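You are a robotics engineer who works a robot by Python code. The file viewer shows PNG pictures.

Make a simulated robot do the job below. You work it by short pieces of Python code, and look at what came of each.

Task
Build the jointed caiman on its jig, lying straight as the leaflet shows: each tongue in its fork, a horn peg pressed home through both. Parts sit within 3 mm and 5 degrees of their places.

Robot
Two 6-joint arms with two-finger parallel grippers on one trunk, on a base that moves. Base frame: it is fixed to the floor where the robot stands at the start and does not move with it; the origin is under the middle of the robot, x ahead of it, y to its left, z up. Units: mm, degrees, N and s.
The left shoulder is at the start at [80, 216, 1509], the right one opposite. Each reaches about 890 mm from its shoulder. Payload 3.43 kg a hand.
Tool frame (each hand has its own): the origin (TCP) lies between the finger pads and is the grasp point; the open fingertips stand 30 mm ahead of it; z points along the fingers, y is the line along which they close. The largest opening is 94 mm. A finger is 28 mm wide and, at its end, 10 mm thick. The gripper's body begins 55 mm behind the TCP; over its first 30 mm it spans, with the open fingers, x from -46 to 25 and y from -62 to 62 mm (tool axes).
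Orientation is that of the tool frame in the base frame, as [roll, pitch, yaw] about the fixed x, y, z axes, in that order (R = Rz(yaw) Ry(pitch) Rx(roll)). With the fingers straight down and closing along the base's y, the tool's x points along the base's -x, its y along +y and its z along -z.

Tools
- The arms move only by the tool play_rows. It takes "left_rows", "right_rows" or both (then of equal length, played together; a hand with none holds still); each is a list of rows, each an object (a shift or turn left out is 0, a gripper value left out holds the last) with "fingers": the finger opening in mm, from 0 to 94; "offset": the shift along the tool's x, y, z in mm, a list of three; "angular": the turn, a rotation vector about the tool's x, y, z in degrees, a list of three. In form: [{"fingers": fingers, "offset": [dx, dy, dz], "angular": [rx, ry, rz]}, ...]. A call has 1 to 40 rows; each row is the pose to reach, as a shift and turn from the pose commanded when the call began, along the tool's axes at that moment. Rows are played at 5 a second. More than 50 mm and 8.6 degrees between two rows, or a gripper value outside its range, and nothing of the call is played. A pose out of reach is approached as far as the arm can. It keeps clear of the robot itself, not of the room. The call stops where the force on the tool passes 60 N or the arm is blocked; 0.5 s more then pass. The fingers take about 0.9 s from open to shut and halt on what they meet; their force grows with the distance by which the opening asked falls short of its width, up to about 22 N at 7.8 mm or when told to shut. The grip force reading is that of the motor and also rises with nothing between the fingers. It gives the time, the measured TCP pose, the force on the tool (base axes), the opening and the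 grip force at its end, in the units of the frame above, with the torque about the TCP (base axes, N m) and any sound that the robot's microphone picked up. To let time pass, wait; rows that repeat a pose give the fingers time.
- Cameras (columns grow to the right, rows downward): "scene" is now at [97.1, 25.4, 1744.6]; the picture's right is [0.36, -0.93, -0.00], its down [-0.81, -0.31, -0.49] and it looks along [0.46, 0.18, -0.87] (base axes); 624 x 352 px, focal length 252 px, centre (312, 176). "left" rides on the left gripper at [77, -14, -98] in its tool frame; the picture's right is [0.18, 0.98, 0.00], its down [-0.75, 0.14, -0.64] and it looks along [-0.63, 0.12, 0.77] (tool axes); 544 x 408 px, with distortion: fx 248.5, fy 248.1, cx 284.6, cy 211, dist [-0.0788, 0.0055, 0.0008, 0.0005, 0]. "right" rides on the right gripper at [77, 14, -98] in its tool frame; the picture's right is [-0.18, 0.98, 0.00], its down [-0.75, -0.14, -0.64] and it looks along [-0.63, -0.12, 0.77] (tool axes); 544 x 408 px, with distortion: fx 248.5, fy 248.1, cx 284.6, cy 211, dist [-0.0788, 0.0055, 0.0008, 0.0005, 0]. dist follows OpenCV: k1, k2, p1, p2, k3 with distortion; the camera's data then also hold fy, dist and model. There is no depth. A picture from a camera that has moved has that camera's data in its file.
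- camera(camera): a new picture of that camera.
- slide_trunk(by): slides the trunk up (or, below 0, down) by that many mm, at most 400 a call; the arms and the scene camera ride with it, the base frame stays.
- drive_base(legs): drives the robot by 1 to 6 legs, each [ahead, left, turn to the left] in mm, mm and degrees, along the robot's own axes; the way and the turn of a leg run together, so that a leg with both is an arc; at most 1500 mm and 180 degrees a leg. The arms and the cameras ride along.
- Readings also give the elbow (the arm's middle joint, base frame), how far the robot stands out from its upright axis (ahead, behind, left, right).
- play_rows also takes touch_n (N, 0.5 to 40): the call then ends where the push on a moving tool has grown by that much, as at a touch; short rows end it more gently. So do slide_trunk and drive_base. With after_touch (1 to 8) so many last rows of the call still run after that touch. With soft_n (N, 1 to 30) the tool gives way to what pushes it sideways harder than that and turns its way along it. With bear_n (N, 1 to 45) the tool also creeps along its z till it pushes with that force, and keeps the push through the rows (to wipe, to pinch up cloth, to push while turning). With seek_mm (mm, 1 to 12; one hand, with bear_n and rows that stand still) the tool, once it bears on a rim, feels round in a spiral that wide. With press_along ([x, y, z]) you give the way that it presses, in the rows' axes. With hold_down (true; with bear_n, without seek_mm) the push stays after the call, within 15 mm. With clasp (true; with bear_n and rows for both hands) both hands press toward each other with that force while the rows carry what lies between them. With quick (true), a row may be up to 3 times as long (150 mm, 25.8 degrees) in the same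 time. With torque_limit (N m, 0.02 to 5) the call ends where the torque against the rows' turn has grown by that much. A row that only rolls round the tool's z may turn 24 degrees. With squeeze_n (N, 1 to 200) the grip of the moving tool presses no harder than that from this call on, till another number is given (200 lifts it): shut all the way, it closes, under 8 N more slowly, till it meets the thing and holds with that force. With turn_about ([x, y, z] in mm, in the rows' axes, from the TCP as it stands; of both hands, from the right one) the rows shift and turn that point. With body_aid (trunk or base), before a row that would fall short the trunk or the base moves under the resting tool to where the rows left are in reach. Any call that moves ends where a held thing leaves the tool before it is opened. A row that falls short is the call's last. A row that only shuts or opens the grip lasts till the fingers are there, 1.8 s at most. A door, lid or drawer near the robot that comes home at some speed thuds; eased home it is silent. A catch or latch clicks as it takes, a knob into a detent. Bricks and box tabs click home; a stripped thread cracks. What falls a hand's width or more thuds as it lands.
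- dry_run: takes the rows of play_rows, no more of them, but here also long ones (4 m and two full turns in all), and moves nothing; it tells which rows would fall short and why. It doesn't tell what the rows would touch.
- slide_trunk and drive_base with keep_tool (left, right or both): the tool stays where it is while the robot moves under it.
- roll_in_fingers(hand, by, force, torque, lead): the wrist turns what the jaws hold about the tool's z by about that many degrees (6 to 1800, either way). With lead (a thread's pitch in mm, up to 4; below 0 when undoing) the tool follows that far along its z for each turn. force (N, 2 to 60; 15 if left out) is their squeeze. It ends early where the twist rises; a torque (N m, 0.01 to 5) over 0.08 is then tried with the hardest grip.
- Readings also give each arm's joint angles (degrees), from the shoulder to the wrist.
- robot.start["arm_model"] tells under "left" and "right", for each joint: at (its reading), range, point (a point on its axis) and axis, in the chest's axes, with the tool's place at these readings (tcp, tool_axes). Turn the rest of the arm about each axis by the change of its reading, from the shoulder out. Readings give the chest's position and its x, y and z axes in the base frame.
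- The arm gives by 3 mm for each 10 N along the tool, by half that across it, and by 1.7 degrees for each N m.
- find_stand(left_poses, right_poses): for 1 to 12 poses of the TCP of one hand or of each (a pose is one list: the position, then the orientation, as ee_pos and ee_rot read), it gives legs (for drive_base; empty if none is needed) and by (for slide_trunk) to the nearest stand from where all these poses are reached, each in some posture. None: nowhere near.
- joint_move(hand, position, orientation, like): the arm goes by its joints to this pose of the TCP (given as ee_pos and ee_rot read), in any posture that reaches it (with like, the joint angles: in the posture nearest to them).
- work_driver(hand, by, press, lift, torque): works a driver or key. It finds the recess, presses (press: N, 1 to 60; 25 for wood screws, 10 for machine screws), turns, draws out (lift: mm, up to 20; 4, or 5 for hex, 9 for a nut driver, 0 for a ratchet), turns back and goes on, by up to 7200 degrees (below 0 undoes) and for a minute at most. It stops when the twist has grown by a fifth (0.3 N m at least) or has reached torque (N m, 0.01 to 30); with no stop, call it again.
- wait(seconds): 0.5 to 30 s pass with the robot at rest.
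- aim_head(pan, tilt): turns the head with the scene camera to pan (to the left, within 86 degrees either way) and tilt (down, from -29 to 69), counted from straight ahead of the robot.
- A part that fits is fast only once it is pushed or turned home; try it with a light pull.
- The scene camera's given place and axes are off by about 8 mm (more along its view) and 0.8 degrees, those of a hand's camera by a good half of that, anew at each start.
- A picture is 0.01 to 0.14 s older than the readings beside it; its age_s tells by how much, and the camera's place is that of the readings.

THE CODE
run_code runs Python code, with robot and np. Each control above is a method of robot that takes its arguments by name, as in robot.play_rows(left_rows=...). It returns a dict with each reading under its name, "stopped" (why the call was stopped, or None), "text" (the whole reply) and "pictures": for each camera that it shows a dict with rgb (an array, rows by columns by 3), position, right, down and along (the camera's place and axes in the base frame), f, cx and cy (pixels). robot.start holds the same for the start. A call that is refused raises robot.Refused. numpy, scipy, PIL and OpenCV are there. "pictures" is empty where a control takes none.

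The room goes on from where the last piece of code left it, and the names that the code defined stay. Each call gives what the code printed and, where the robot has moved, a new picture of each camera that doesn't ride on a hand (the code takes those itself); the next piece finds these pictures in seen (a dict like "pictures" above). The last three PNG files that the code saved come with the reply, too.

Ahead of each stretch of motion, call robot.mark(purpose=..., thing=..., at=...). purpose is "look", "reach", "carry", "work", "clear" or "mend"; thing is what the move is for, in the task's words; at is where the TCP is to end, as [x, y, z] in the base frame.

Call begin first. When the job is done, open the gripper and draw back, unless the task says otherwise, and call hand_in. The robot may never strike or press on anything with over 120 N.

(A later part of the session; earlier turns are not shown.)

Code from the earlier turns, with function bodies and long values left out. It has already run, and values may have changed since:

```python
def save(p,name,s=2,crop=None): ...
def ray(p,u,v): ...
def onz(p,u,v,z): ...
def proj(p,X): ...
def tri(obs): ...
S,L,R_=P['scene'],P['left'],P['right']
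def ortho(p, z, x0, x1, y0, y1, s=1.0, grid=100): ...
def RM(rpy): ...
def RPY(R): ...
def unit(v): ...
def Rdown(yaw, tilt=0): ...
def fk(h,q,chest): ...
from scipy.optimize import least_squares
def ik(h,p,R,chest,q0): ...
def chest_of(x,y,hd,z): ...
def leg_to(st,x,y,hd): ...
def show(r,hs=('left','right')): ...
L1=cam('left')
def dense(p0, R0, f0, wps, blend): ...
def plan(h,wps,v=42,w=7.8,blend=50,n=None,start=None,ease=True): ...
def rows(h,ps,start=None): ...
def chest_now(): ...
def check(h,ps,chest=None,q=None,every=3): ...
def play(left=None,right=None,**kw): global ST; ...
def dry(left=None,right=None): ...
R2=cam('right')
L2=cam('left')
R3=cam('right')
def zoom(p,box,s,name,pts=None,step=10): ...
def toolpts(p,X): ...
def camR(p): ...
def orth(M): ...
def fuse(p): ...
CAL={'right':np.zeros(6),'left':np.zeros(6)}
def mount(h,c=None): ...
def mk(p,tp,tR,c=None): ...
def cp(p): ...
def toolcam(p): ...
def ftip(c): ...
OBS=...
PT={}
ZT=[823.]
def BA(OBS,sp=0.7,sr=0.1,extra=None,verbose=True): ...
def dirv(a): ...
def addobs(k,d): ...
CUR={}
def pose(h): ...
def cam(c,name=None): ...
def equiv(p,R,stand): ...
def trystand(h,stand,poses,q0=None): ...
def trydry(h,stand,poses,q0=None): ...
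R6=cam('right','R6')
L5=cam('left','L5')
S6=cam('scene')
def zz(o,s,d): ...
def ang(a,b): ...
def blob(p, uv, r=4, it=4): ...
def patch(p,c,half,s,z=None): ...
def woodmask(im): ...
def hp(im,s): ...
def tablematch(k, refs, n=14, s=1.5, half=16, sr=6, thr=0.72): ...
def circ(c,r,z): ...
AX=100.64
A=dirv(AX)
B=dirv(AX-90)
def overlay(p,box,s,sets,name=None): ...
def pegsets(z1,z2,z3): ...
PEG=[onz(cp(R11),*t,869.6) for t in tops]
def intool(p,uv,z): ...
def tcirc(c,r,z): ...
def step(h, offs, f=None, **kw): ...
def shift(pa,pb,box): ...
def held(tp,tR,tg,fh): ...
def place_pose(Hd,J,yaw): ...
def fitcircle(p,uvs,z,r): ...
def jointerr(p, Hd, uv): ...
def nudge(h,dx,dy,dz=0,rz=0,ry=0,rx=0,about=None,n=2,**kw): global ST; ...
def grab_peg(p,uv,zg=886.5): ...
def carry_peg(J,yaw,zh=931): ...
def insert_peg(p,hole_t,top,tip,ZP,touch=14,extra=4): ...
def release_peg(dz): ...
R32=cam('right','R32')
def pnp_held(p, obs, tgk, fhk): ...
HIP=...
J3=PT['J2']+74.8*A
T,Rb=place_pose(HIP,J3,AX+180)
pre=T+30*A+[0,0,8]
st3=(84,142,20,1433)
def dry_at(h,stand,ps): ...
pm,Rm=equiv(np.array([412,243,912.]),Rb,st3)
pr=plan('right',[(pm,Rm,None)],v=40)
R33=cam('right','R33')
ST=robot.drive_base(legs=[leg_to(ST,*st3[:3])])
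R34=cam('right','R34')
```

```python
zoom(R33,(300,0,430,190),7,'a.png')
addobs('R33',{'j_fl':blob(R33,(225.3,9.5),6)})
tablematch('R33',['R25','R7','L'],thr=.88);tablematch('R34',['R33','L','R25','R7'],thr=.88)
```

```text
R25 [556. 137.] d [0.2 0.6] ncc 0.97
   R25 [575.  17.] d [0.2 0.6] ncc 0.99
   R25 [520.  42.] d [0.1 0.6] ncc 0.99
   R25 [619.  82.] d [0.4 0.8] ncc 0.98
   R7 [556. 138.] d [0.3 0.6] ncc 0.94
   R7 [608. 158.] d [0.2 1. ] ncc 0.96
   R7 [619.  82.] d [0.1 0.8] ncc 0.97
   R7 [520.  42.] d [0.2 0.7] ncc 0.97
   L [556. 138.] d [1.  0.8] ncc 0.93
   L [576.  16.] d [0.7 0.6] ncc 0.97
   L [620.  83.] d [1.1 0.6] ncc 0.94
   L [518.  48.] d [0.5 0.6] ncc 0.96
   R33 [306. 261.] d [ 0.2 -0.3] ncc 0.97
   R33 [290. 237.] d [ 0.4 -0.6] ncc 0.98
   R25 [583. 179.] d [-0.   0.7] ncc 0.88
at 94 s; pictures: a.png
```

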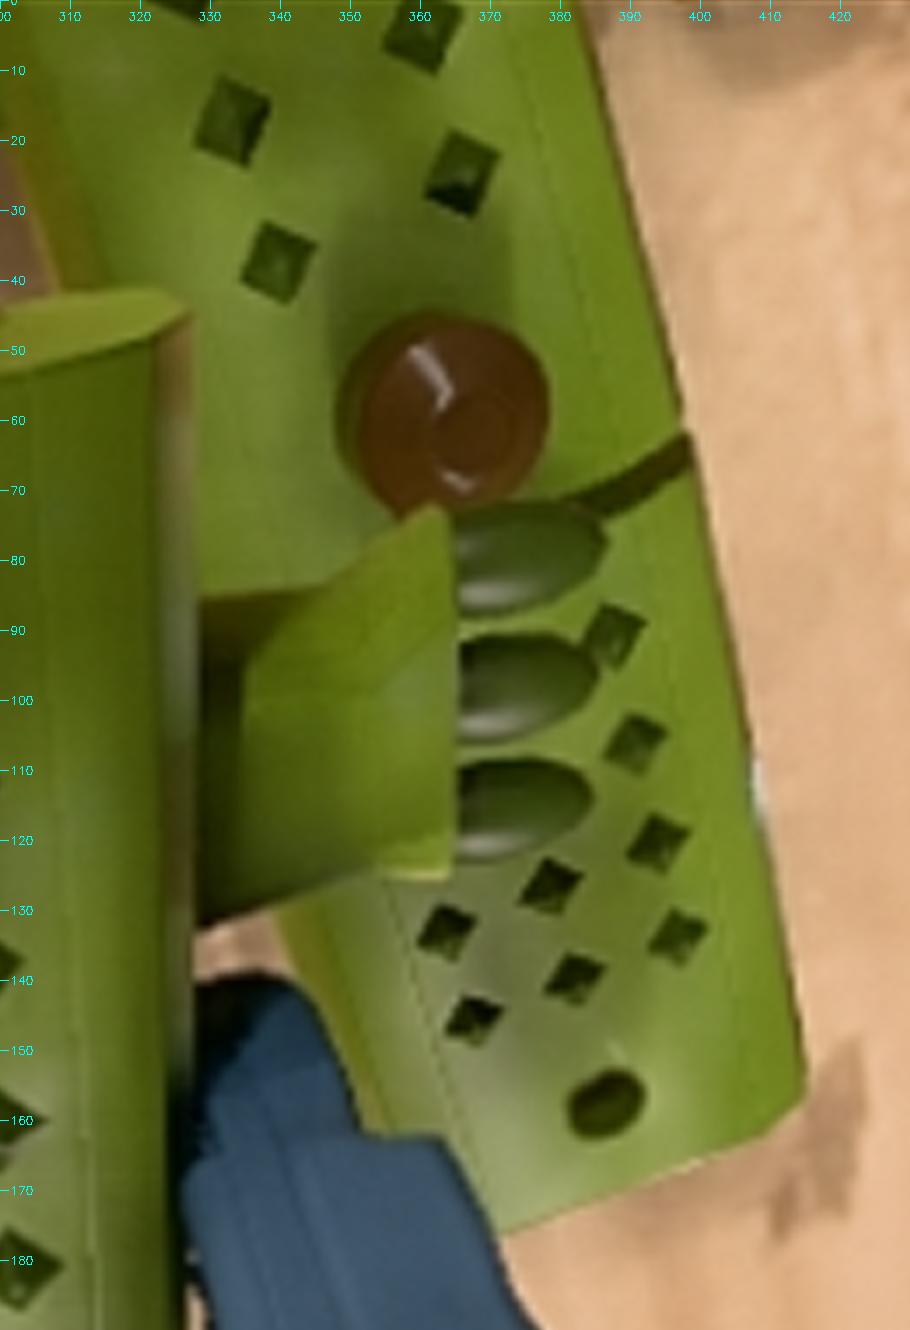

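```python
D=BA(OBS,verbose=False);print(ZT,CAL['right'],{k:np.abs(D[k][2]).max().round(2) for k in D if k in('R33','R34')})
ZTG=np.mean([PT[k][2] for k in('b_tongue','hp_tongue')]);ZTOP=np.mean([PT[k][2] for k in('h_hole','b_hole','c_hole','tr_hole','hp_hole')]);print(ZTG,ZTOP)
def jigframe():
    global JC,AX,A,B
    JC=np.mean([PT[k] for k in('j_nl','j_nr','j_fl','j_fr')],0);d=(PT['j_fl']+PT['j_fr']-PT['j_nl']-PT['j_nr'])
    print('jig centre',JC,'axis',np.degrees(np.arctan2(d[1],d[0]))+90)
jigframe()
def AB(X): return np.array([(np.array(X)-JC)@A,(np.array(X)-JC)@B])
q=cp(R33);J3=onz(q,386.5,157.7,ZTOP);print('J3',J3,AB(J3),'J2',AB(PT['J2']),AB(PT['c_hole']),'J1',AB(PT['J1']))
print('chest scutes mid',AB((onz(q,339.8,37.7,ZTOP)+onz(q,366,24.9,ZTOP))/2),'peg2 top',AB(onz(q,367.7,61.8,865.8)),'belly mid',AB(onz(q,382.3,139.7,ZTOP)))
```

```text
[np.float64(818.0085284270855)] [-4.45 -3.33  1.05  0.36  0.32 -0.08] {'R33': np.float64(48.55), 'R34': np.float64(0.13)}
839.9171029011211 852.1524294665742
jig centre [395.45  29.01 830.43] axis 100.53196260714253
J3 [373.6  145.34 852.15] [118.37   0.  ] J2 [42.06 -0.17] [43.13  0.16] J1 [-41.62   0.08]
chest scutes mid [27.73 -0.01] peg2 top [43.73 -0.6 ] belly mid [102.18  -0.18]
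at 94 s; pictures: none, as the robot has not moved
```

```python
del OBS['j_fl']['R33']
HIP['zt']=ZTG
T,Rb=place_pose(HIP,J3,AX+180);pre=T+31*A+[0,0,7];print(T)
CUR['right']=(ST['time_s'],R34)
play(right=plan('right',[(pre+[8,1,18],Rb,None),(pre,Rb,None)],v=26,blend=12))
R35=cam('right','R35');tablematch('R35',['R34','R33'],thr=.85)
if any('R35' in o for o in OBS.values()): D=BA(OBS,verbose=False);print(R35['fit'][0],fuse(R35)[0])
save(R35,'c.png',2)
T[2]-=0.9
play(right=plan('right',[(T+26*A,Rb,None),(T-0.4*A,Rb,None)],v=5,blend=3,ease=False),touch_n=10)
R36=cam('right','R36');save(R36,'a.png',2.5);zoom(R36,(185,0,345,125),8,'b.png');print(fuse(R36)[0])
```

```text
[359.23 220.83 855.1 ]
t 95.5 stopped: None base [84.0, 137.9, 20.0] chest z 1432.0
right [353.1, 248.7, 861.0] [179.8, 0.1, -79.0] F [0.0, 0.5, -1.2] T [0.01, 0.03, -0.02] open 44.0 grip 22.1 q [-47.2, -7.1, 0.0, 103.5, 0.2, -96.5, -33.9] elbow [231.2, -46.9, 1067.6]
>> right joints allow a turn about the tool's z of: [200.0, -130.0]
   R33 [275. 249.] d [ 0.  -1.5] ncc 0.95
[353.12 249.36 861.38] [353.03 249.13 861.31]
t 97.8 stopped: None base [84.0, 137.9, 20.0] chest z 1432.1
right [358.5, 221.3, 854.8] [179.9, 0.0, -79.0] F [-0.1, -0.3, 3.6] T [-0.16, 0.18, 0.0] open 44.0 grip 22.5 q [-44.0, -10.6, 0.0, 105.6, -0.1, -95.0, -37.2] elbow [218.3, -67.0, 1072.6]
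>> right joints allow a turn about the tool's z of: [210.0, -130.0]
[359.11 220.88 855.12]
at 98 s; pictures: scene, c.png, a.png, b.png
```

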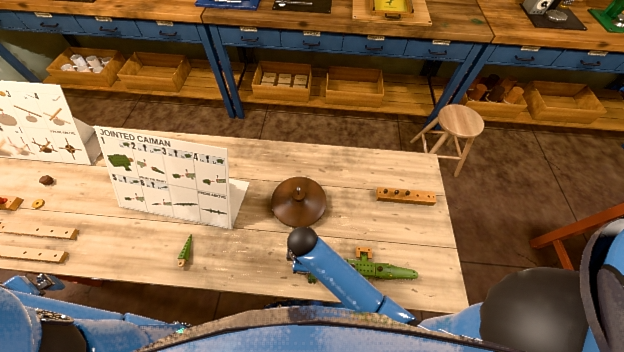

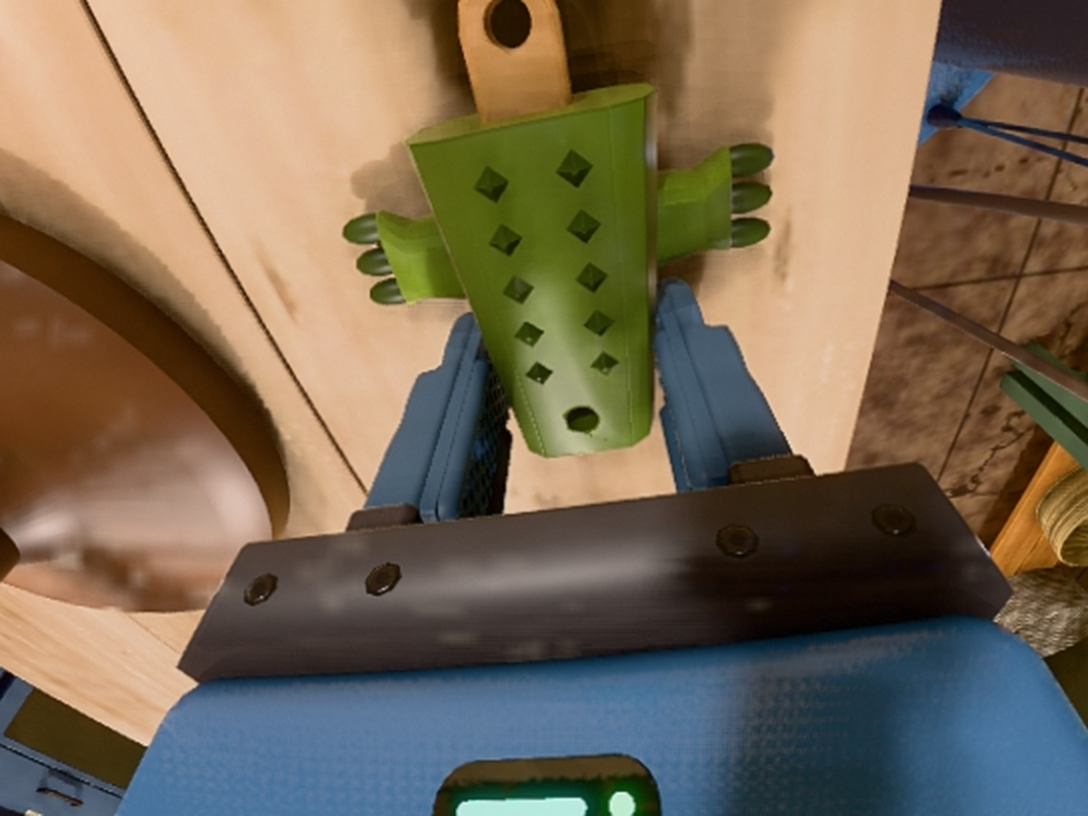

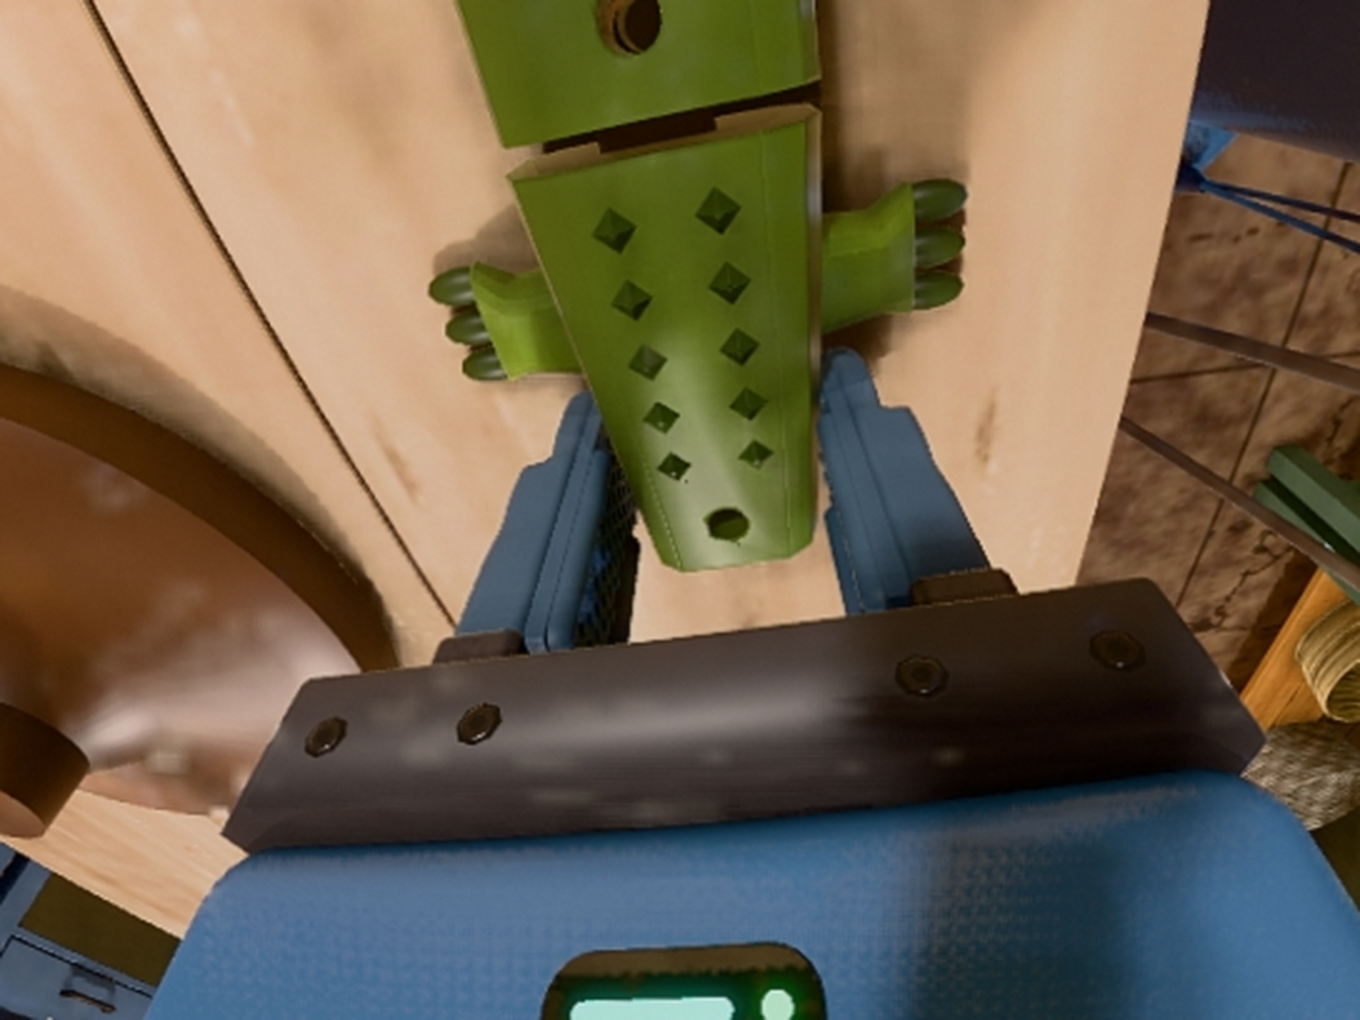

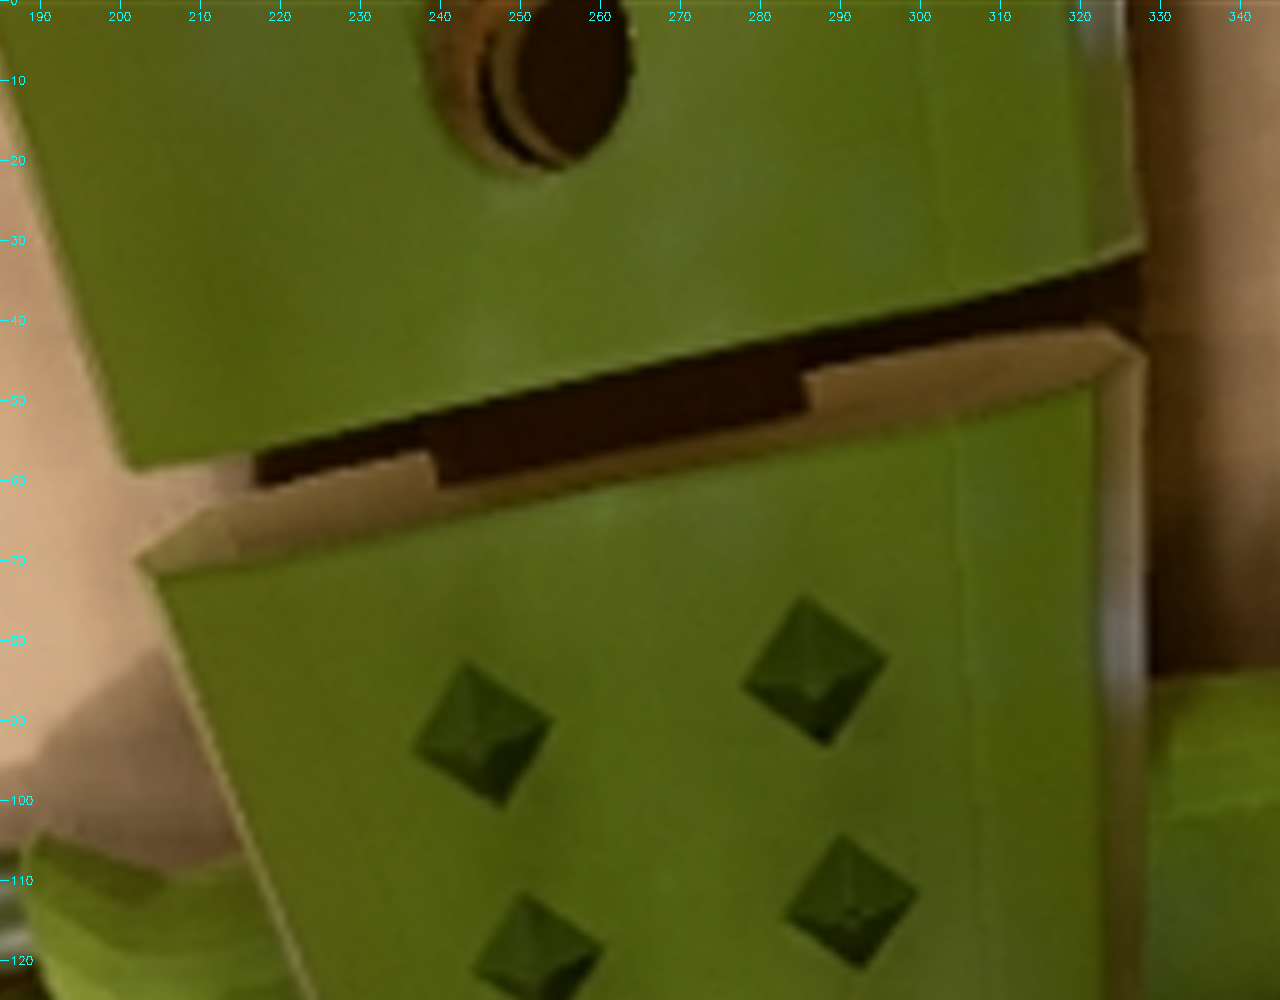

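```python
e=jointerr(R36,HIP,(250.8,7.3));print(e)
tablematch('R36',['R35','R34','R33'],thr=.8)
if any('R36' in o for o in OBS.values()): D=BA(OBS,verbose=False)
q=cp(R36);print(q['tp'],RPY(q['tR']),'tongue',AB(q['tp']+q['tR']@HIP['tg']),'fork',AB(q['tp']+q['tR']@HIP['fh']),'J3',AB(onz(q,250.8,7.3,ZTOP)))
print('plank',ang(onz(q,181,248.5,ZT[0]),onz(q,34.5,0.3,ZT[0])))
```

```text
[  0.57   0.54 -12.05]
code4:7: RuntimeWarning: overflow encountered in cast
  uv=proj(p,Pt).astype(np.float32)
   R34 [284. 213.] d [-1.2 -0.1] ncc 0.99
[359.58 221.02 854.92] [179.96  -0.03 -79.02] tongue [118.49   0.29] fork [203.44   0.39] J3 [117.94  -0.26]
plank -79.12101552172273
at 98 s; pictures: none, as the robot has not moved
```

```python
p0,R0=pose('right');p1=p0+R0@np.array([0.5,0.5,0])
robot.mark(purpose="clear",thing="caiman's hips",at=list(p0+[0,0,50]))
play(right=[(p1,R0,0),(p1,R0,60)])
def goto_peg(i,fopen,yaw,lift=62,via=None):
    p0,R0=pose('right');pre=np.array([PEG[i][0],PEG[i][1],914.])
    w=[(p0+[0,0,lift],None,fopen)]+(via or [])+[(pre,Rdown(yaw),32)]
    pr=plan('right',w,v=42,blend=[22]+[60]*len(via or []))
    check('right',pr,every=4);t=robot.dry_run(right_rows=rows('right',pr))['text'];print(t);assert 'every row' in t
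    robot.mark(purpose="reach",thing="horn peg",at=list(pre));play(right=pr)
goto_peg(2,60,AX+180,66)
R37=cam('right','R37');save(R37,'a.png',2.5);zoom(R37,(250,120,330,200),11,'b.png',proj(cp(R37),PEG[:3]));
```

```text
t 98.7 stopped: None base [84.0, 137.9, 20.0] chest z 1432.0
right [357.8, 221.9, 854.0] [179.9, -0.1, -78.9] F [0.1, 0.4, 0.6] T [0.04, 0.02, 0.0] open 60.1 grip 0.0 q [-44.1, -10.7, 0.0, 105.4, 0.0, -94.8, -37.1] elbow [216.1, -64.7, 1069.7]
>> right joints allow a turn about the tool's z of: [210.0, -130.0]
0 p [358. 222. 864.] q [-44. -11.   0. 107.   0. -97. -37.] err 0.0 elbow [ 219.  -65. 1069.] wrist [ 358.  222. 1069.]
4 p [432. 156. 919.] q [ -24.  -11.    0.  118.   -0. -106.  -57.] err 0.0 elbow [ 206.  -63. 1070.] wrist [ 432.  157. 1124.]
8 p [550.  52. 917.] q [   4.   -3.    0.  110.   -0. -106.  -85.] err 0.0 elbow [ 247.  -34. 1068.] wrist [ 550.   53. 1122.]
12 p [666. -50. 915.] q [  21.   13.    0.   90.    0. -102. -102.] err 0.0 elbow [ 349.  -41. 1087.] wrist [ 667.  -50. 1120.]
14 p [695. -75. 914.] q [  25.   18.    0.   83.    0. -100. -105.] err 0.0 elbow [ 377.  -50. 1098.] wrist [ 695.  -76. 1119.]
every row is in reach
t 102.7 stopped: None base [84.0, 137.9, 20.0] chest z 1432.0
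right [696.3, -74.0, 914.7] [-179.8, -0.1, -79.3] F [-0.3, 0.2, -0.5] T [0.03, 0.01, 0.0] open 31.8 grip 0.0 q [24.5, 17.7, 0.0, 82.7, 0.1, -100.1, -105.3] elbow [376.2, -50.1, 1098.3]
>> right joints allow a turn about the tool's z of: [270.0, -60.0]
at 103 s; pictures: scene, a.png, b.png
```

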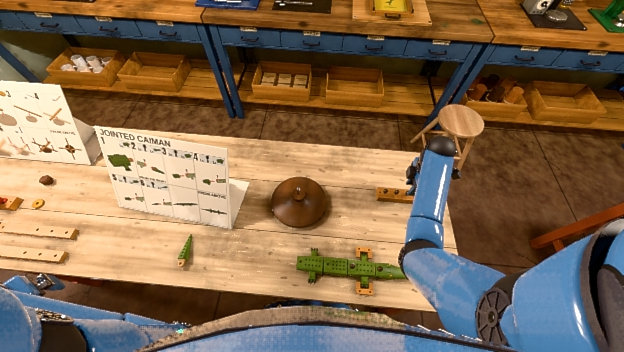

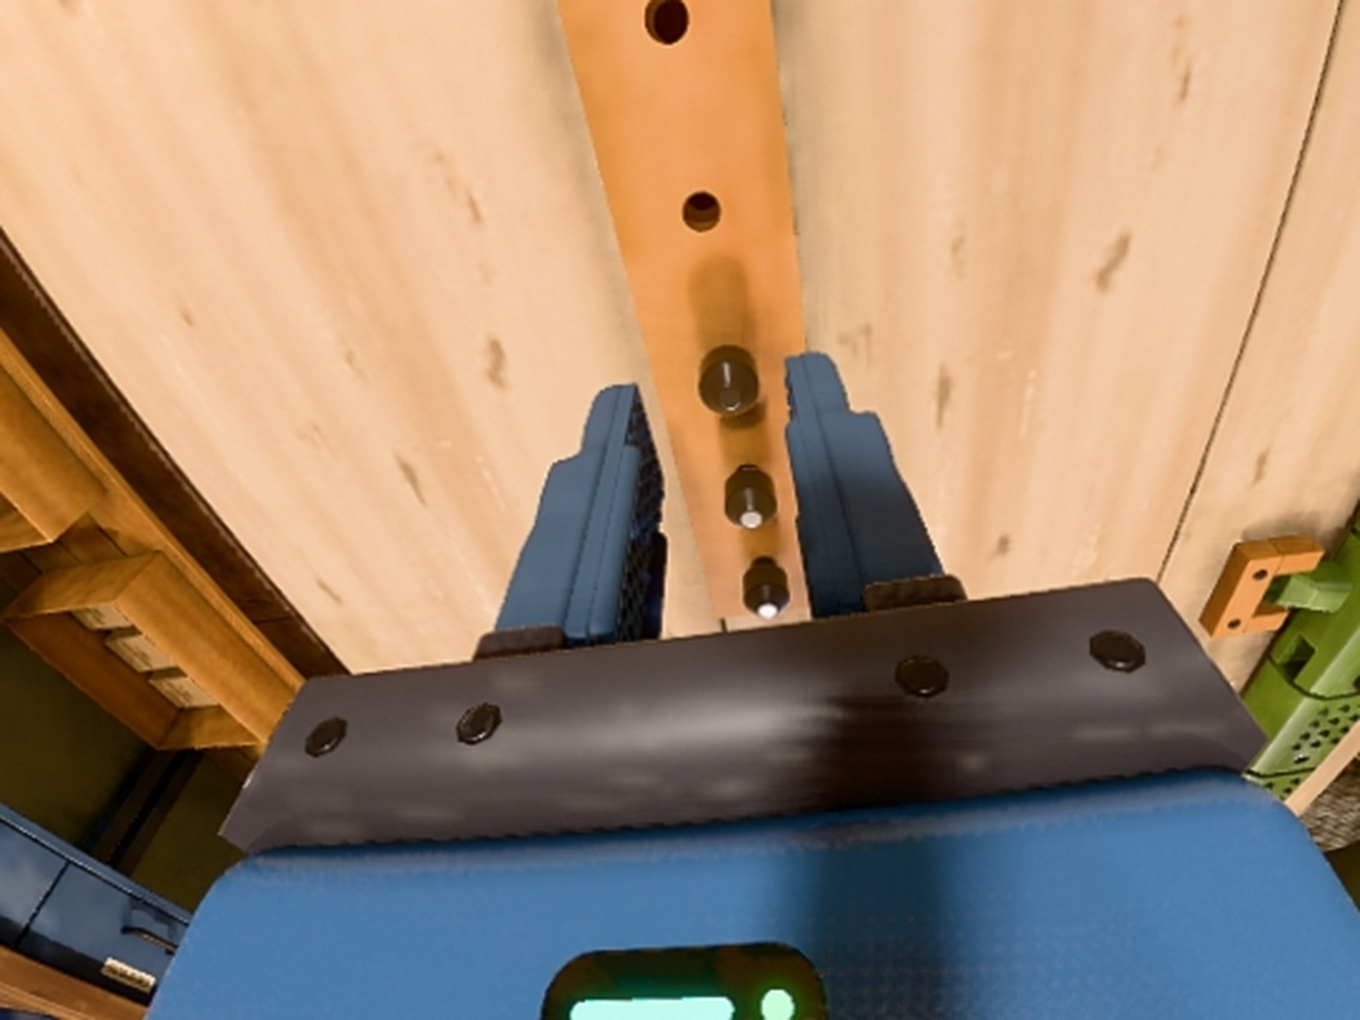

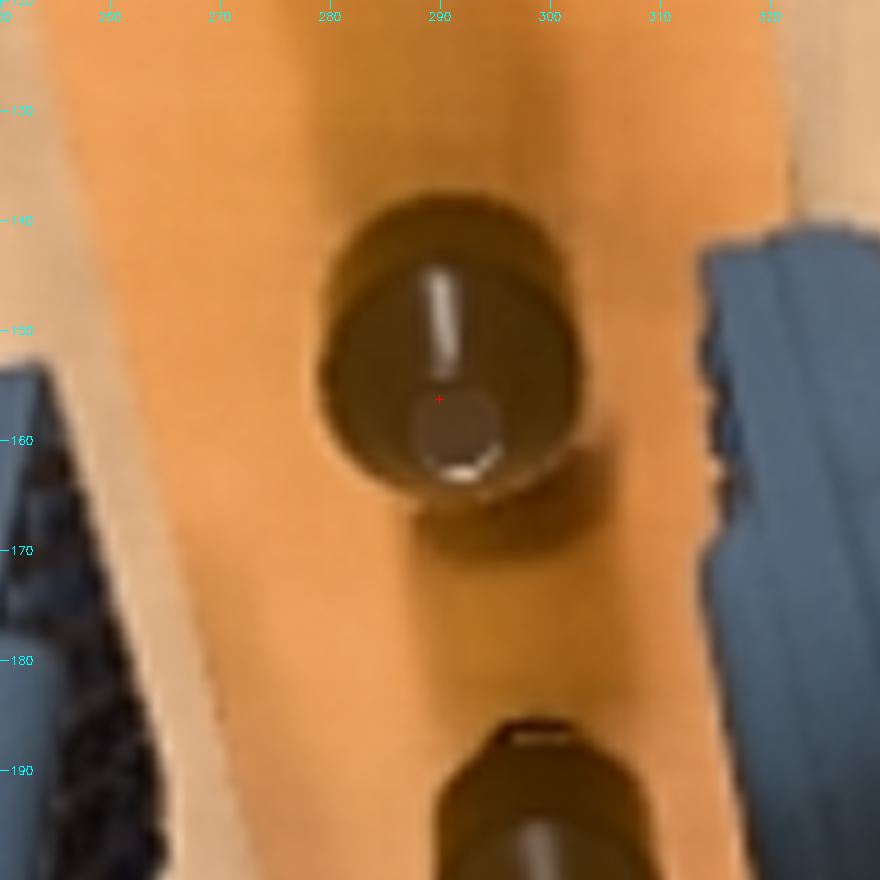

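```python
addobs('R37',{'rk_h4':blob(R37,(280.3,84.3),9),'rk_h5':blob(R37,(266.5,8),10),'pt3':(291.5,159.3)});addobs('R23',{'rk_h5':(280.8,86.5),'pt3':(300.8,209.2)});addobs('R11',{'pt3':(403.6,126.2)})
del OBS['rk_h4'],OBS['rk_h5'],OBS['pt3']
G=grab_peg(R37,(291.5,159.3),889.8)
R38=cam('right','R38');print(fuse(R38)[0]);ZP=fuse(R38)[0][2]-869.6
assert 12<ST['right_opening']<17
carry_peg(J3,AX+180,935)
R39=cam('right','R39');save(R39,'a.png',2.5);zoom(R39,(250,110,325,195),12,'b.png',proj(cp(R39),[J3]));
```

```text
peg [694.05 -73.28 889.8 ]
t 104.3 stopped: None base [84.0, 137.9, 20.0] chest z 1432.0
right [693.8, -75.4, 889.2] [-179.9, 0.0, -79.3] F [0.5, -0.3, 1.2] T [-0.03, 0.01, -0.03] open 14.8 grip 21.6 q [24.5, 17.3, 0.0, 78.9, 0.1, -96.0, -105.3] elbow [373.7, -48.5, 1097.5]
>> right joints allow a turn about the tool's z of: [270.0, -60.0]
[694.01 -74.55 889.13]
0 p [694. -75. 899.] q [  24.   17.    0.   80.    0.  -98. -105.] err 0.0 elbow [ 375.  -50. 1097.] wrist [ 694.  -75. 1104.]
5 p [569.  11. 945.] q [  12.   -1.    0.  112.    0. -111.  -92.] err 0.0 elbow [ 263.  -34. 1069.] wrist [ 569.   11. 1150.]
10 p [406. 123. 942.] q [ -23.  -18.    0.  127.    0. -110.  -58.] err 0.0 elbow [ 177.  -89. 1076.] wrist [ 406.  123. 1147.]
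12 p [374. 145. 935.] q [ -32.  -19.    0.  127.    0. -108.  -48.] err 0.0 elbow [ 182. -103. 1077.] wrist [ 374.  145. 1140.]
every row is in reach
t 107.4 stopped: None base [84.0, 137.9, 20.0] chest z 1432.0
right [374.0, 144.5, 938.0] [180.0, 0.3, -79.3] F [-0.3, -1.8, -0.4] T [-0.01, 0.03, 0.02] open 14.8 grip 22.5 q [-32.3, -18.8, 0.0, 127.3, 0.2, -108.4, -48.4] elbow [178.2, -99.2, 1076.5]
>> right joints allow a turn about the tool's z of: [220.0, -120.0]
at 107 s; pictures: scene, a.png, b.png
```

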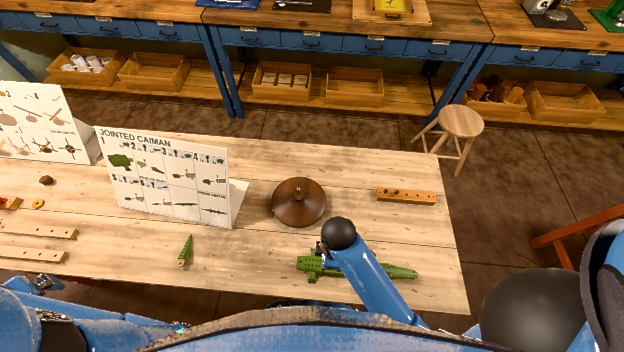

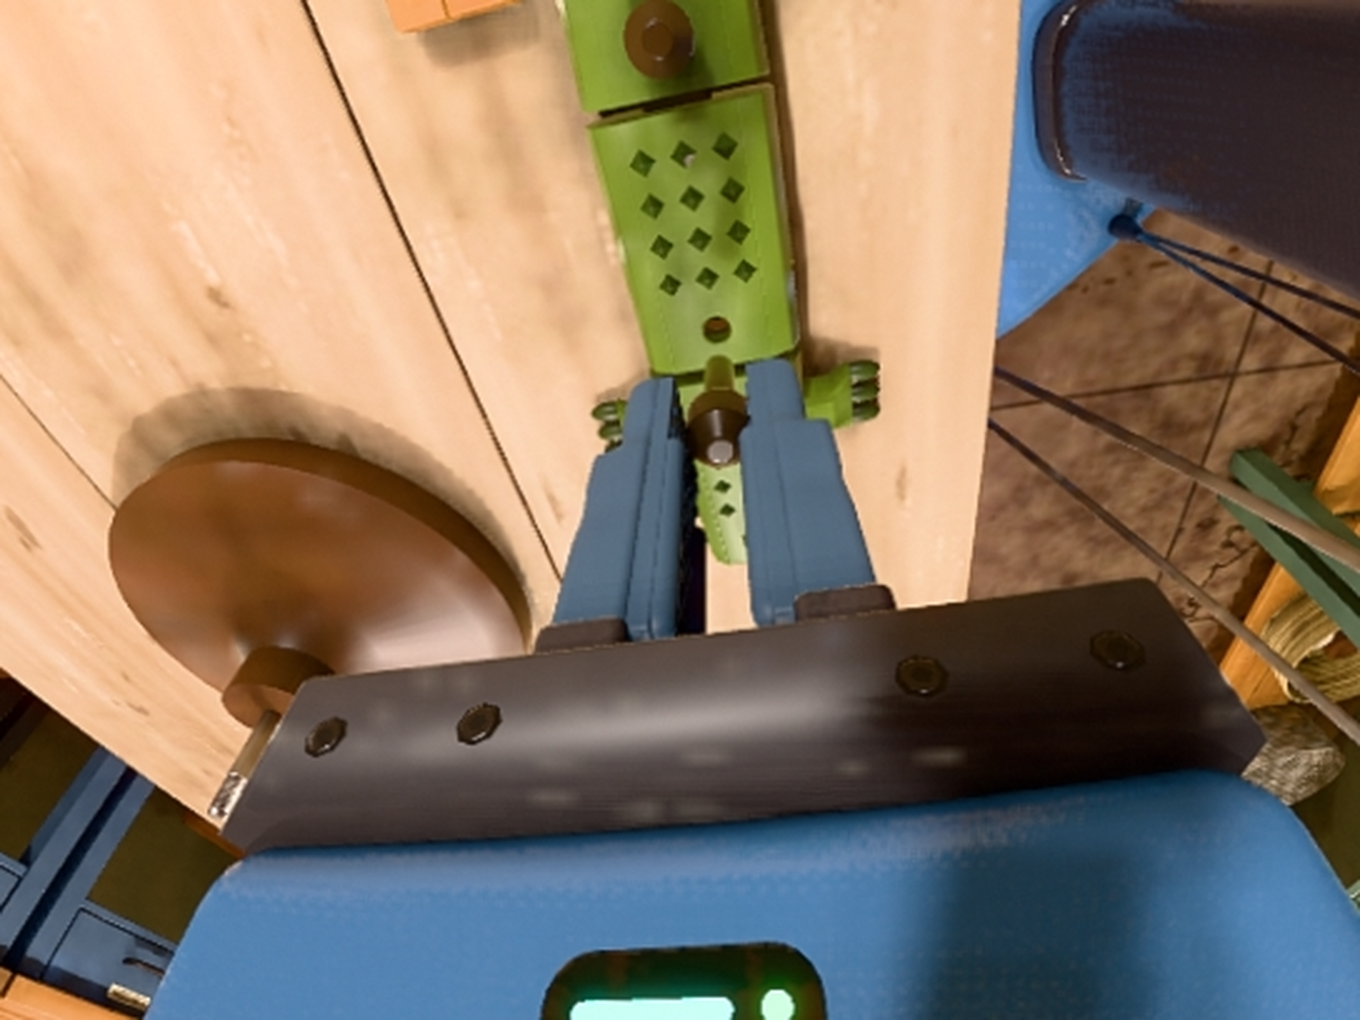

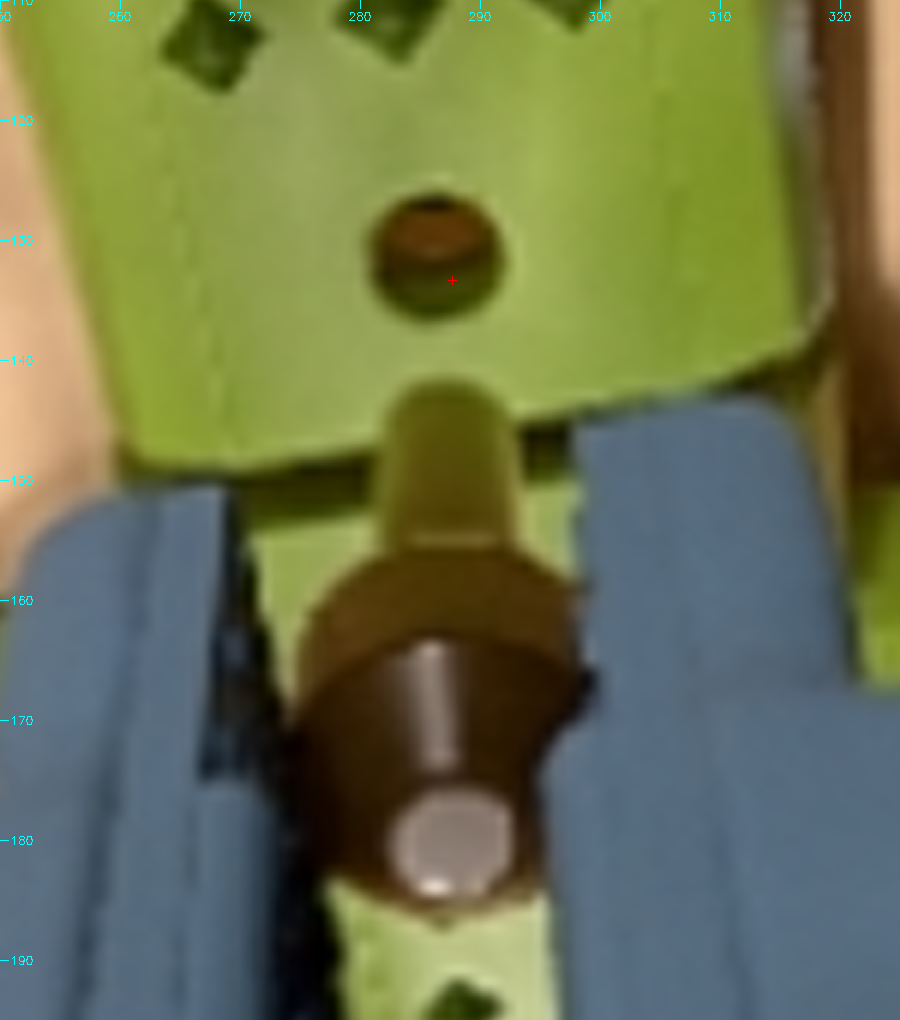

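```python
addobs('R39',{'J3':(286.4,131.5)});addobs('R33',{'J3':(386.5,157.7)})
tablematch('R39',['R33','R25','R34'],thr=.9)
D=BA(OBS,verbose=False);tp,tR=R39['fit'];print(PT['J3'],AB(PT['J3']),tp,RPY(tR),np.abs(D['R39'][2]).max())
top=intool(R39,(287.8,180.3),ZP);tip=intool(R39,(287.1,144.3),ZP+47.5);hole=intool(R39,(286.4,131.5),tp[2]-ZTOP);print(top,tip,hole)
T=insert_peg(R39,hole,top,tip,ZP,touch=20,extra=6)
R40=cam('right','R40');zoom(R40,(225,100,355,220),8,'a.png');print(fuse(R40)[0],'peg top z',fuse(R40)[0][2]-ZP)
```

```text
R33 [556. 138.] d [ 1.1 -0.5] ncc 0.94
   R33 [293. 221.] d [ 0.8 -1.2] ncc 0.91
   R25 [556. 139.] d [ 0.9 -0.5] ncc 0.99
   R25 [547. 166.] d [ 0.8 -0.9] ncc 0.95
   R34 [580. 180.] d [ 1.2 -0.9] ncc 0.93
   R34 [547. 179.] d [ 1.3 -0.6] ncc 0.95
   R34 [293. 221.] d [ 0.8 -1.1] ncc 0.90
[373.98 144.36 852.36] [117.33   0.19] [373.86 144.7  938.35] [179.89   0.3  -79.41] 0.15384280570390274
[-0.83 -0.28 19.53] [-1.12 -0.23 67.03] [ 0.69 -0.26 86.2 ]
home [373.9  143.53 886.28]
t 110.3 stopped: None base [84.0, 137.9, 20.0] chest z 1432.4
right [372.1, 143.8, 886.0] [-179.8, -0.1, -79.3] F [-0.6, -0.9, 19.5] T [-0.01, 0.07, -0.03] open 14.8 grip 22.3 q [-32.3, -19.9, 0.0, 118.7, -0.1, -98.7, -48.5] elbow [175.1, -110.2, 1078.9]
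>> right joints allow a turn about the tool's z of: [220.0, -120.0]
>> heard: snap
[372.7  143.76 886.51] peg top z 866.9816801723058
at 110 s; pictures: scene, a.png
```

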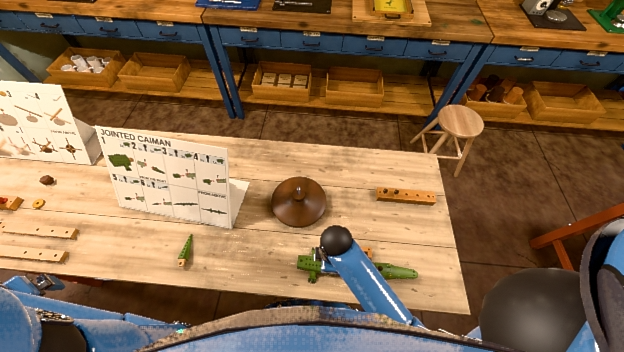

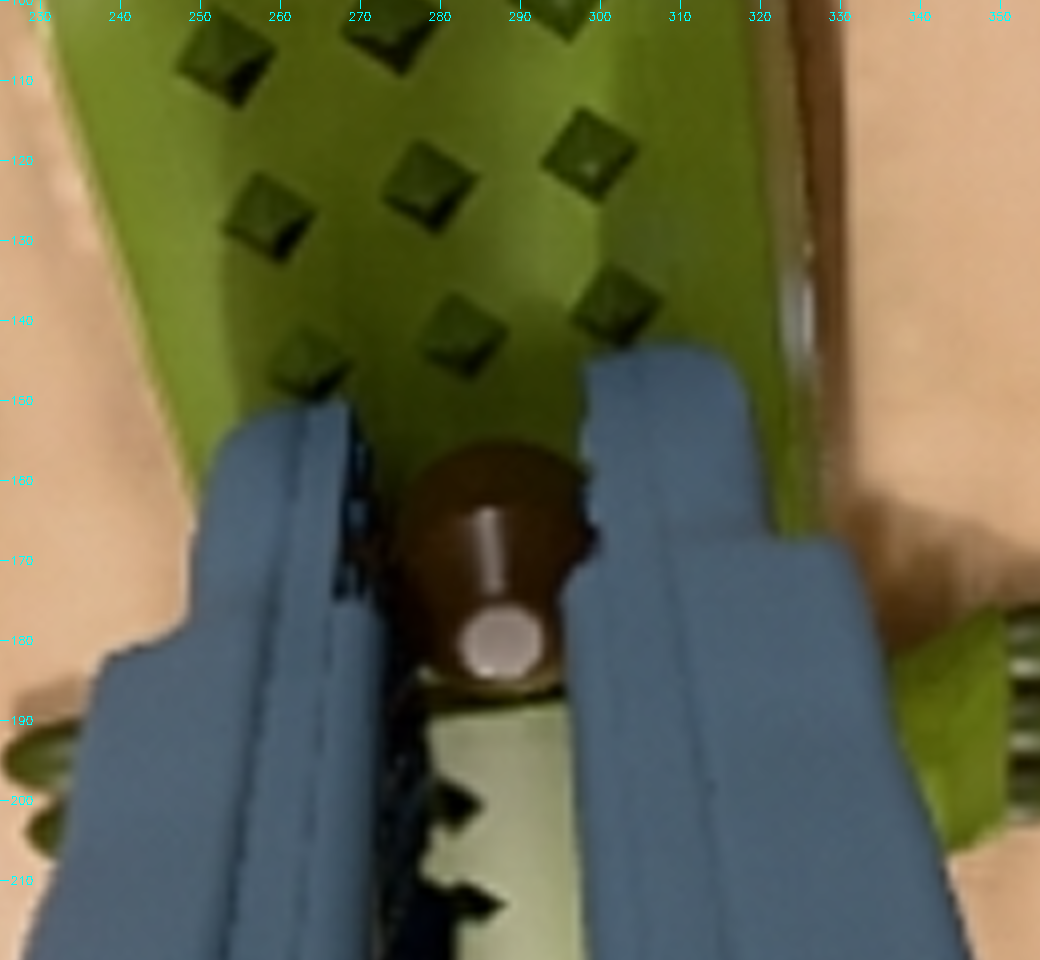

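```python
tablematch('R40',['R39','R33'],thr=.88)
D=BA(OBS,verbose=False);q=cp(R40);tp=q['tp'];print(tp,'peg',AB(onz(q,287.7,180.3,tp[2]-ZP)),'scute',AB(onz(q,278.5,123.2,ZTOP)))
db=-AB(onz(q,287.7,180.3,tp[2]-ZP))[1];o=np.clip(db,-1.5,1.5)*B
step('right',[(0,0,4),o*.5+[0,0,7],o+[0,0,9],o+[0,0,9]])
R41=cam('right','R41');print(fuse(R41)[0])
print('scutes',shift(R40,R41,(250,105,308,142)),'peg',shift(R40,R41,(280,172,295,187)),'table',shift(R40,R41,(95,0,175,110)),'hips',shift(R40,R41,(279,194,296,222)))
```

```text
R39 [556. 142.] d [-0.2  0.9] ncc 0.99
   R39 [580. 180.] d [-0.2  0.9] ncc 0.94
   R39 [546. 180.] d [-0.2  1. ] ncc 0.95
[372.91 143.27 886.44] peg [117.23  -0.66] scute [89.94 -0.52]
t 111.5 stopped: None base [84.0, 138.0, 20.0] chest z 1431.6
right [373.8, 142.7, 887.8] [-179.9, 0.0, -79.4] F [-0.8, 3.4, -1.2] T [0.1, 0.03, -0.04] open 14.8 grip 22.4 q [-32.0, -19.9, 0.0, 118.9, 0.0, -99.0, -48.8] elbow [176.8, -107.2, 1078.0]
>> right joints allow a turn about the tool's z of: [220.0, -120.0]
[374.12 142.92 887.41]
scutes (array([ 0.49, -0.22], dtype=float32), 0.99) peg (array([-0.  ,  0.23], dtype=float32), 0.99) table (array([ 1.98, -0.21], dtype=float32), 0.99) hips (array([ 0.83, -0.21], dtype=float32), 0.98)
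at 111 s; pictures: scene
```

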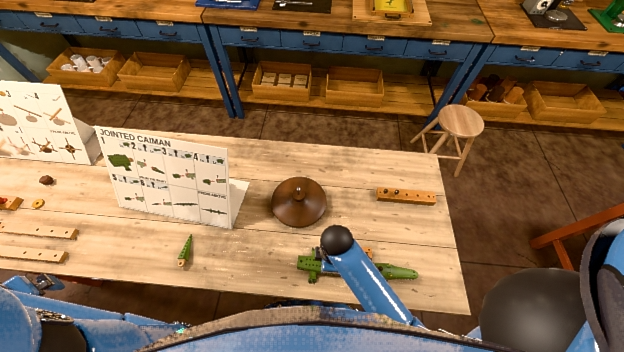

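```python
step('right',[(0,0.7,2),(0,0.7,2)])
R42=cam('right','R42');print(fuse(R42)[0])
print('scutes',shift(R40,R42,(250,105,308,142)),'peg',shift(R40,R42,(280,172,295,187)),'table',shift(R40,R42,(95,0,175,110)),'hips',shift(R40,R42,(279,194,296,222)))
```

```text
t 111.9 stopped: None base [84.0, 137.9, 20.0] chest z 1431.7
right [375.3, 143.1, 888.7] [-179.9, -0.1, -79.4] F [-0.8, 0.6, -1.6] T [0.06, 0.05, -0.03] open 14.8 grip 21.9 q [-32.1, -19.8, 0.0, 119.3, -0.1, -99.5, -48.6] elbow [178.3, -110.0, 1075.4]
>> right joints allow a turn about the tool's z of: [220.0, -120.0]
[374.87 143.6  888.81]
scutes (array([ 0.48, -0.65], dtype=float32), 0.99) peg (array([-0.03,  0.22], dtype=float32), 0.99) table (array([4.63, 0.12], dtype=float32), 1.0) hips (array([0.91, 0.19], dtype=float32), 0.98)
at 112 s; pictures: scene
```

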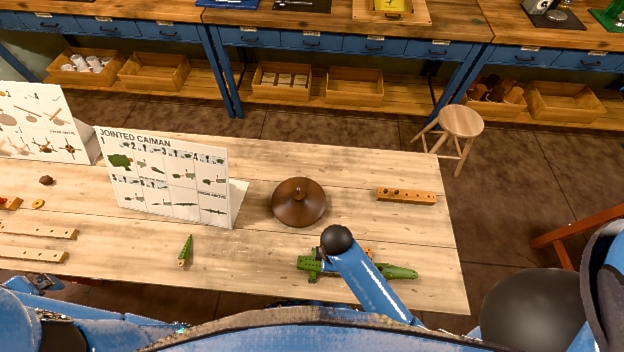

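```python
tablematch('R42',['R39','R40'],thr=.88)
D=BA(OBS,verbose=False);q=cp(R42);tp=q['tp'];pb=AB(onz(q,287.7,180.5,tp[2]-ZP));print(tp,'peg',pb)
o=-np.clip(pb[1],-1.5,1.5)*B
robot.mark(purpose="clear",thing="horn peg",at=list(tp+[0,0,40]))
step('right',[o+[0,0,-1],o+[0,0,-3]])
R43=cam('right','R43');tablematch('R43',['R39','R40'],thr=.88)
D=BA(OBS,verbose=False);q=cp(R43);tp=q['tp'];pb=AB(onz(q,287.7,180.5,tp[2]-ZP));print(tp,'peg',pb)
```

```text
R39 [556. 142.] d [-0.4  0. ] ncc 0.99
   R39 [580. 180.] d [-0.5 -0.3] ncc 0.90
   R39 [546. 180.] d [-0.4 -0.1] ncc 0.94
   R40 [556. 142.] d [-0.4 -0.1] ncc 0.99
   R40 [580. 180.] d [-0.5 -0.2] ncc 0.95
   R40 [544. 178.] d [-0.5 -0.2] ncc 0.97
[374.98 143.59 888.96] peg [117.28   1.38]
t 112.7 stopped: None base [84.0, 137.9, 20.0] chest z 1431.7
right [373.5, 143.3, 887.3] [-180.0, -0.3, -79.4] F [0.4, -0.3, -0.1] T [0.0, 0.02, 0.01] open 14.8 grip 22.0 q [-32.6, -19.8, 0.0, 118.7, -0.2, -99.1, -48.2] elbow [178.3, -110.0, 1075.4]
>> right joints allow a turn about the tool's z of: [220.0, -120.0]
   R39 [556. 142.] d [ 0.9 -0.1] ncc 0.99
   R39 [580. 179.] d [ 0.9 -0.3] ncc 0.93
   R39 [546. 180.] d [ 0.9 -0.1] ncc 0.95
   R40 [556. 142.] d [ 0.9 -0.2] ncc 0.99
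   R40 [580. 179.] d [ 1.  -0.3] ncc 0.98
   R40 [544. 178.] d [ 0.9 -0.2] ncc 0.99
[373.38 144.13 886.79] peg [118.07  -0.11]
at 113 s; pictures: scene
```

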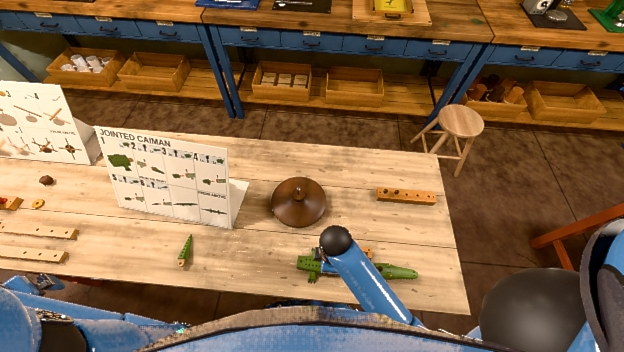

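```python
EDGE=[np.array([403,493,818.]),np.array([542,504,1086.])];RIDGE=[EDGE[1],np.array([515,930,1086.])];SPIN=[np.array([556,300,818.]),np.array([556,300,945.])]
print('spindle',tri([(cp(R34),49,275),(cp(R39),86.5,325)]))
def segd(a,b,c,d):
    t=np.linspace(0,1,40)[:,None];X=a+(b-a)*t;Y=c+(d-c)*t;return np.linalg.norm(X[:,None]-Y[None],axis=2).min()
def clear(h,ps,ch=None,q=None,every=1):
    ch=ch or chest_now();q=q if q is not None else ST[h+'_joint angles']
    for i,(p,R,f) in enumerate(ps):
        q,e=ik(h,np.array(p,float),R,ch,q);pts=fk(h,q,ch)[2];el,wr=pts[3],pts[5];p=np.array(p,float)
        lf=min(segd(el,wr,*EDGE),segd(el,wr,*RIDGE))-43
        body=p-70*R[:,2];lh=min(segd(body+62*R[:,1],body-62*R[:,1],*E_)-35 for E_ in(EDGE,RIDGE));lw=min(segd(p,wr,*E_)-52 for E_ in(EDGE,RIDGE))
        sp=min(segd(el,wr,*SPIN)-43,segd(pts[1],el,*SPIN)-60,segd(p+32*R[:,2],wr,*SPIN)-50)
        if i%every==0 or i==len(ps)-1 or e>1: print(i,p.round(),'q',q.round(),'err %.1f'%e,'elbow',el.round(),'leaflet %.0f/%.0f/%.0f'%(lf,lh,lw),'spindle %.0f'%sp)
ty=ang(PT['tr_hole'],PT['tr_tongue']);print(ty,ang((PT['tr_s3']+PT['tr_s4'])/2,(PT['tr_s1']+PT['tr_s2'])/2),PT['tr_hole'],PT['tr_tongue'])
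Gt=PT['tr_hole']+11*dirv(ty);Gt[2]=854.5;Rt=Rdown(ty,45)
for st in ((100,160,52,1285),(104,135,57,1285)):
    print(st);clear('right',[((660,430,930),Rdown(130,30),0),(Gt-70*Rt[:,2],Rt,0),(Gt,Rt,0),(Gt+[0,0,50],Rt,0),(Gt+[0,-80,70],Rt,0)],chest_of(*st),[0,20,0,90,20,-90,120])
```

```text
spindle (array([565.03, 297.63, 934.7 ]), [0.03, 0.03])
88.96400051504557 89.57021553103654 [663.68 714.02 852.53] [665.07 791.07 838.27]
(100, 160, 52, 1285)
0 [660. 430. 930.] q [  20.   24.    0.   96.   35. -115.  100.] err 18.7 elbow [472. 187. 969.] leaflet 187/153/138 spindle 46
1 [663. 676. 904.] q [ -0.  35.   0.  68.  27. -67. 141.] err 0.0 elbow [ 466.  280. 1011.] leaflet 47/113/73 spindle 52
2 [664. 725. 854.] q [ -3.  45.   0.  41.  30. -51. 134.] err 0.0 elbow [ 481.  322. 1056.] leaflet 30/160/99 spindle 76
3 [664. 725. 904.] q [ -3.  44.   0.  53.  27. -60. 140.] err 0.0 elbow [ 478.  318. 1050.] leaflet 21/114/77 spindle 72
4 [664. 645. 924.] q [  2.  32.   0.  78.  27. -74. 142.] err 0.0 elbow [462. 261. 997.] leaflet 57/94/68 spindle 42
(104, 135, 57, 1285)
0 [660. 430. 930.] q [  23.   23.    0.   97.   35. -115.  102.] err 17.7 elbow [476. 183. 967.] leaflet 188/153/138 spindle 48
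1 [663. 676. 904.] q [  4.  35.   0.  68.  27. -67. 142.] err 0.0 elbow [ 471.  276. 1010.] leaflet 48/113/73 spindle 48
2 [664. 725. 854.] q [  1.  45.   0.  42.  30. -51. 136.] err 0.0 elbow [ 486.  319. 1055.] leaflet 32/160/99 spindle 72
3 [664. 725. 904.] q [  1.  44.   0.  53.  26. -60. 141.] err 0.0 elbow [ 483.  315. 1049.] leaflet 23/114/77 spindle 68
4 [664. 645. 924.] q [  6.  32.   0.  78.  27. -73. 143.] err 0.0 elbow [467. 257. 996.] leaflet 58/94/68 spindle 39
at 113 s; pictures: none, as the robot has not moved
```

```python
SPIN=[np.array([565,298,818.]),np.array([565,298,938.])]
def plane(p,a,b):
    o,d1=ray(p,*a);_,d2=ray(p,*b);n=unit(np.cross(d1,d2));return n,n@o
pl=[plane(cp(R3),(0,283.5),(100,286)),plane(cp(R6),(99.5,158.5),(0,106.5)),plane(cp(L),(386,129),(389.6,172)),plane(cp(L1),(14.2,74.2),(0,86.5))]
for z in (818,950,1085):
    N=np.array([p[0][:2] for p in pl[:3]]);b=np.array([p[1]-p[0][2]*z for p in pl[:3]]);x=np.linalg.lstsq(N,b,rcond=None)[0];print(z,x,N@x-b)
n1=plane(cp(L2),(0,253.5),(206,265));n2=plane(cp(R2),(146,226),(76.5,0));n3=plane(cp(L5),(30,364),(85,374))
for y in (505,700,930):
    N=np.array([n[0][[0,2]] for n in(n1,n2)]);b=np.array([n[1]-n[0][1]*y for n in(n1,n2)]);print(y,np.linalg.solve(N,b))
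mid=np.array([500,-130,1120.]);print('forearm dia',35/251.8*((mid-S6['position'])@S6['along']))
```

```text
818 [402.98 494.13] [-0.72 -0.59  0.26]
950 [481.31 497.27] [ 0.75  0.62 -0.27]
1085 [561.42 500.48] [ 2.24  1.85 -0.8 ]
505 [ 563.72 1097.02]
700 [ 536.98 1083.65]
930 [ 505.44 1067.88]
forearm dia 81.07749999999999
at 113 s; pictures: none, as the robot has not moved
```

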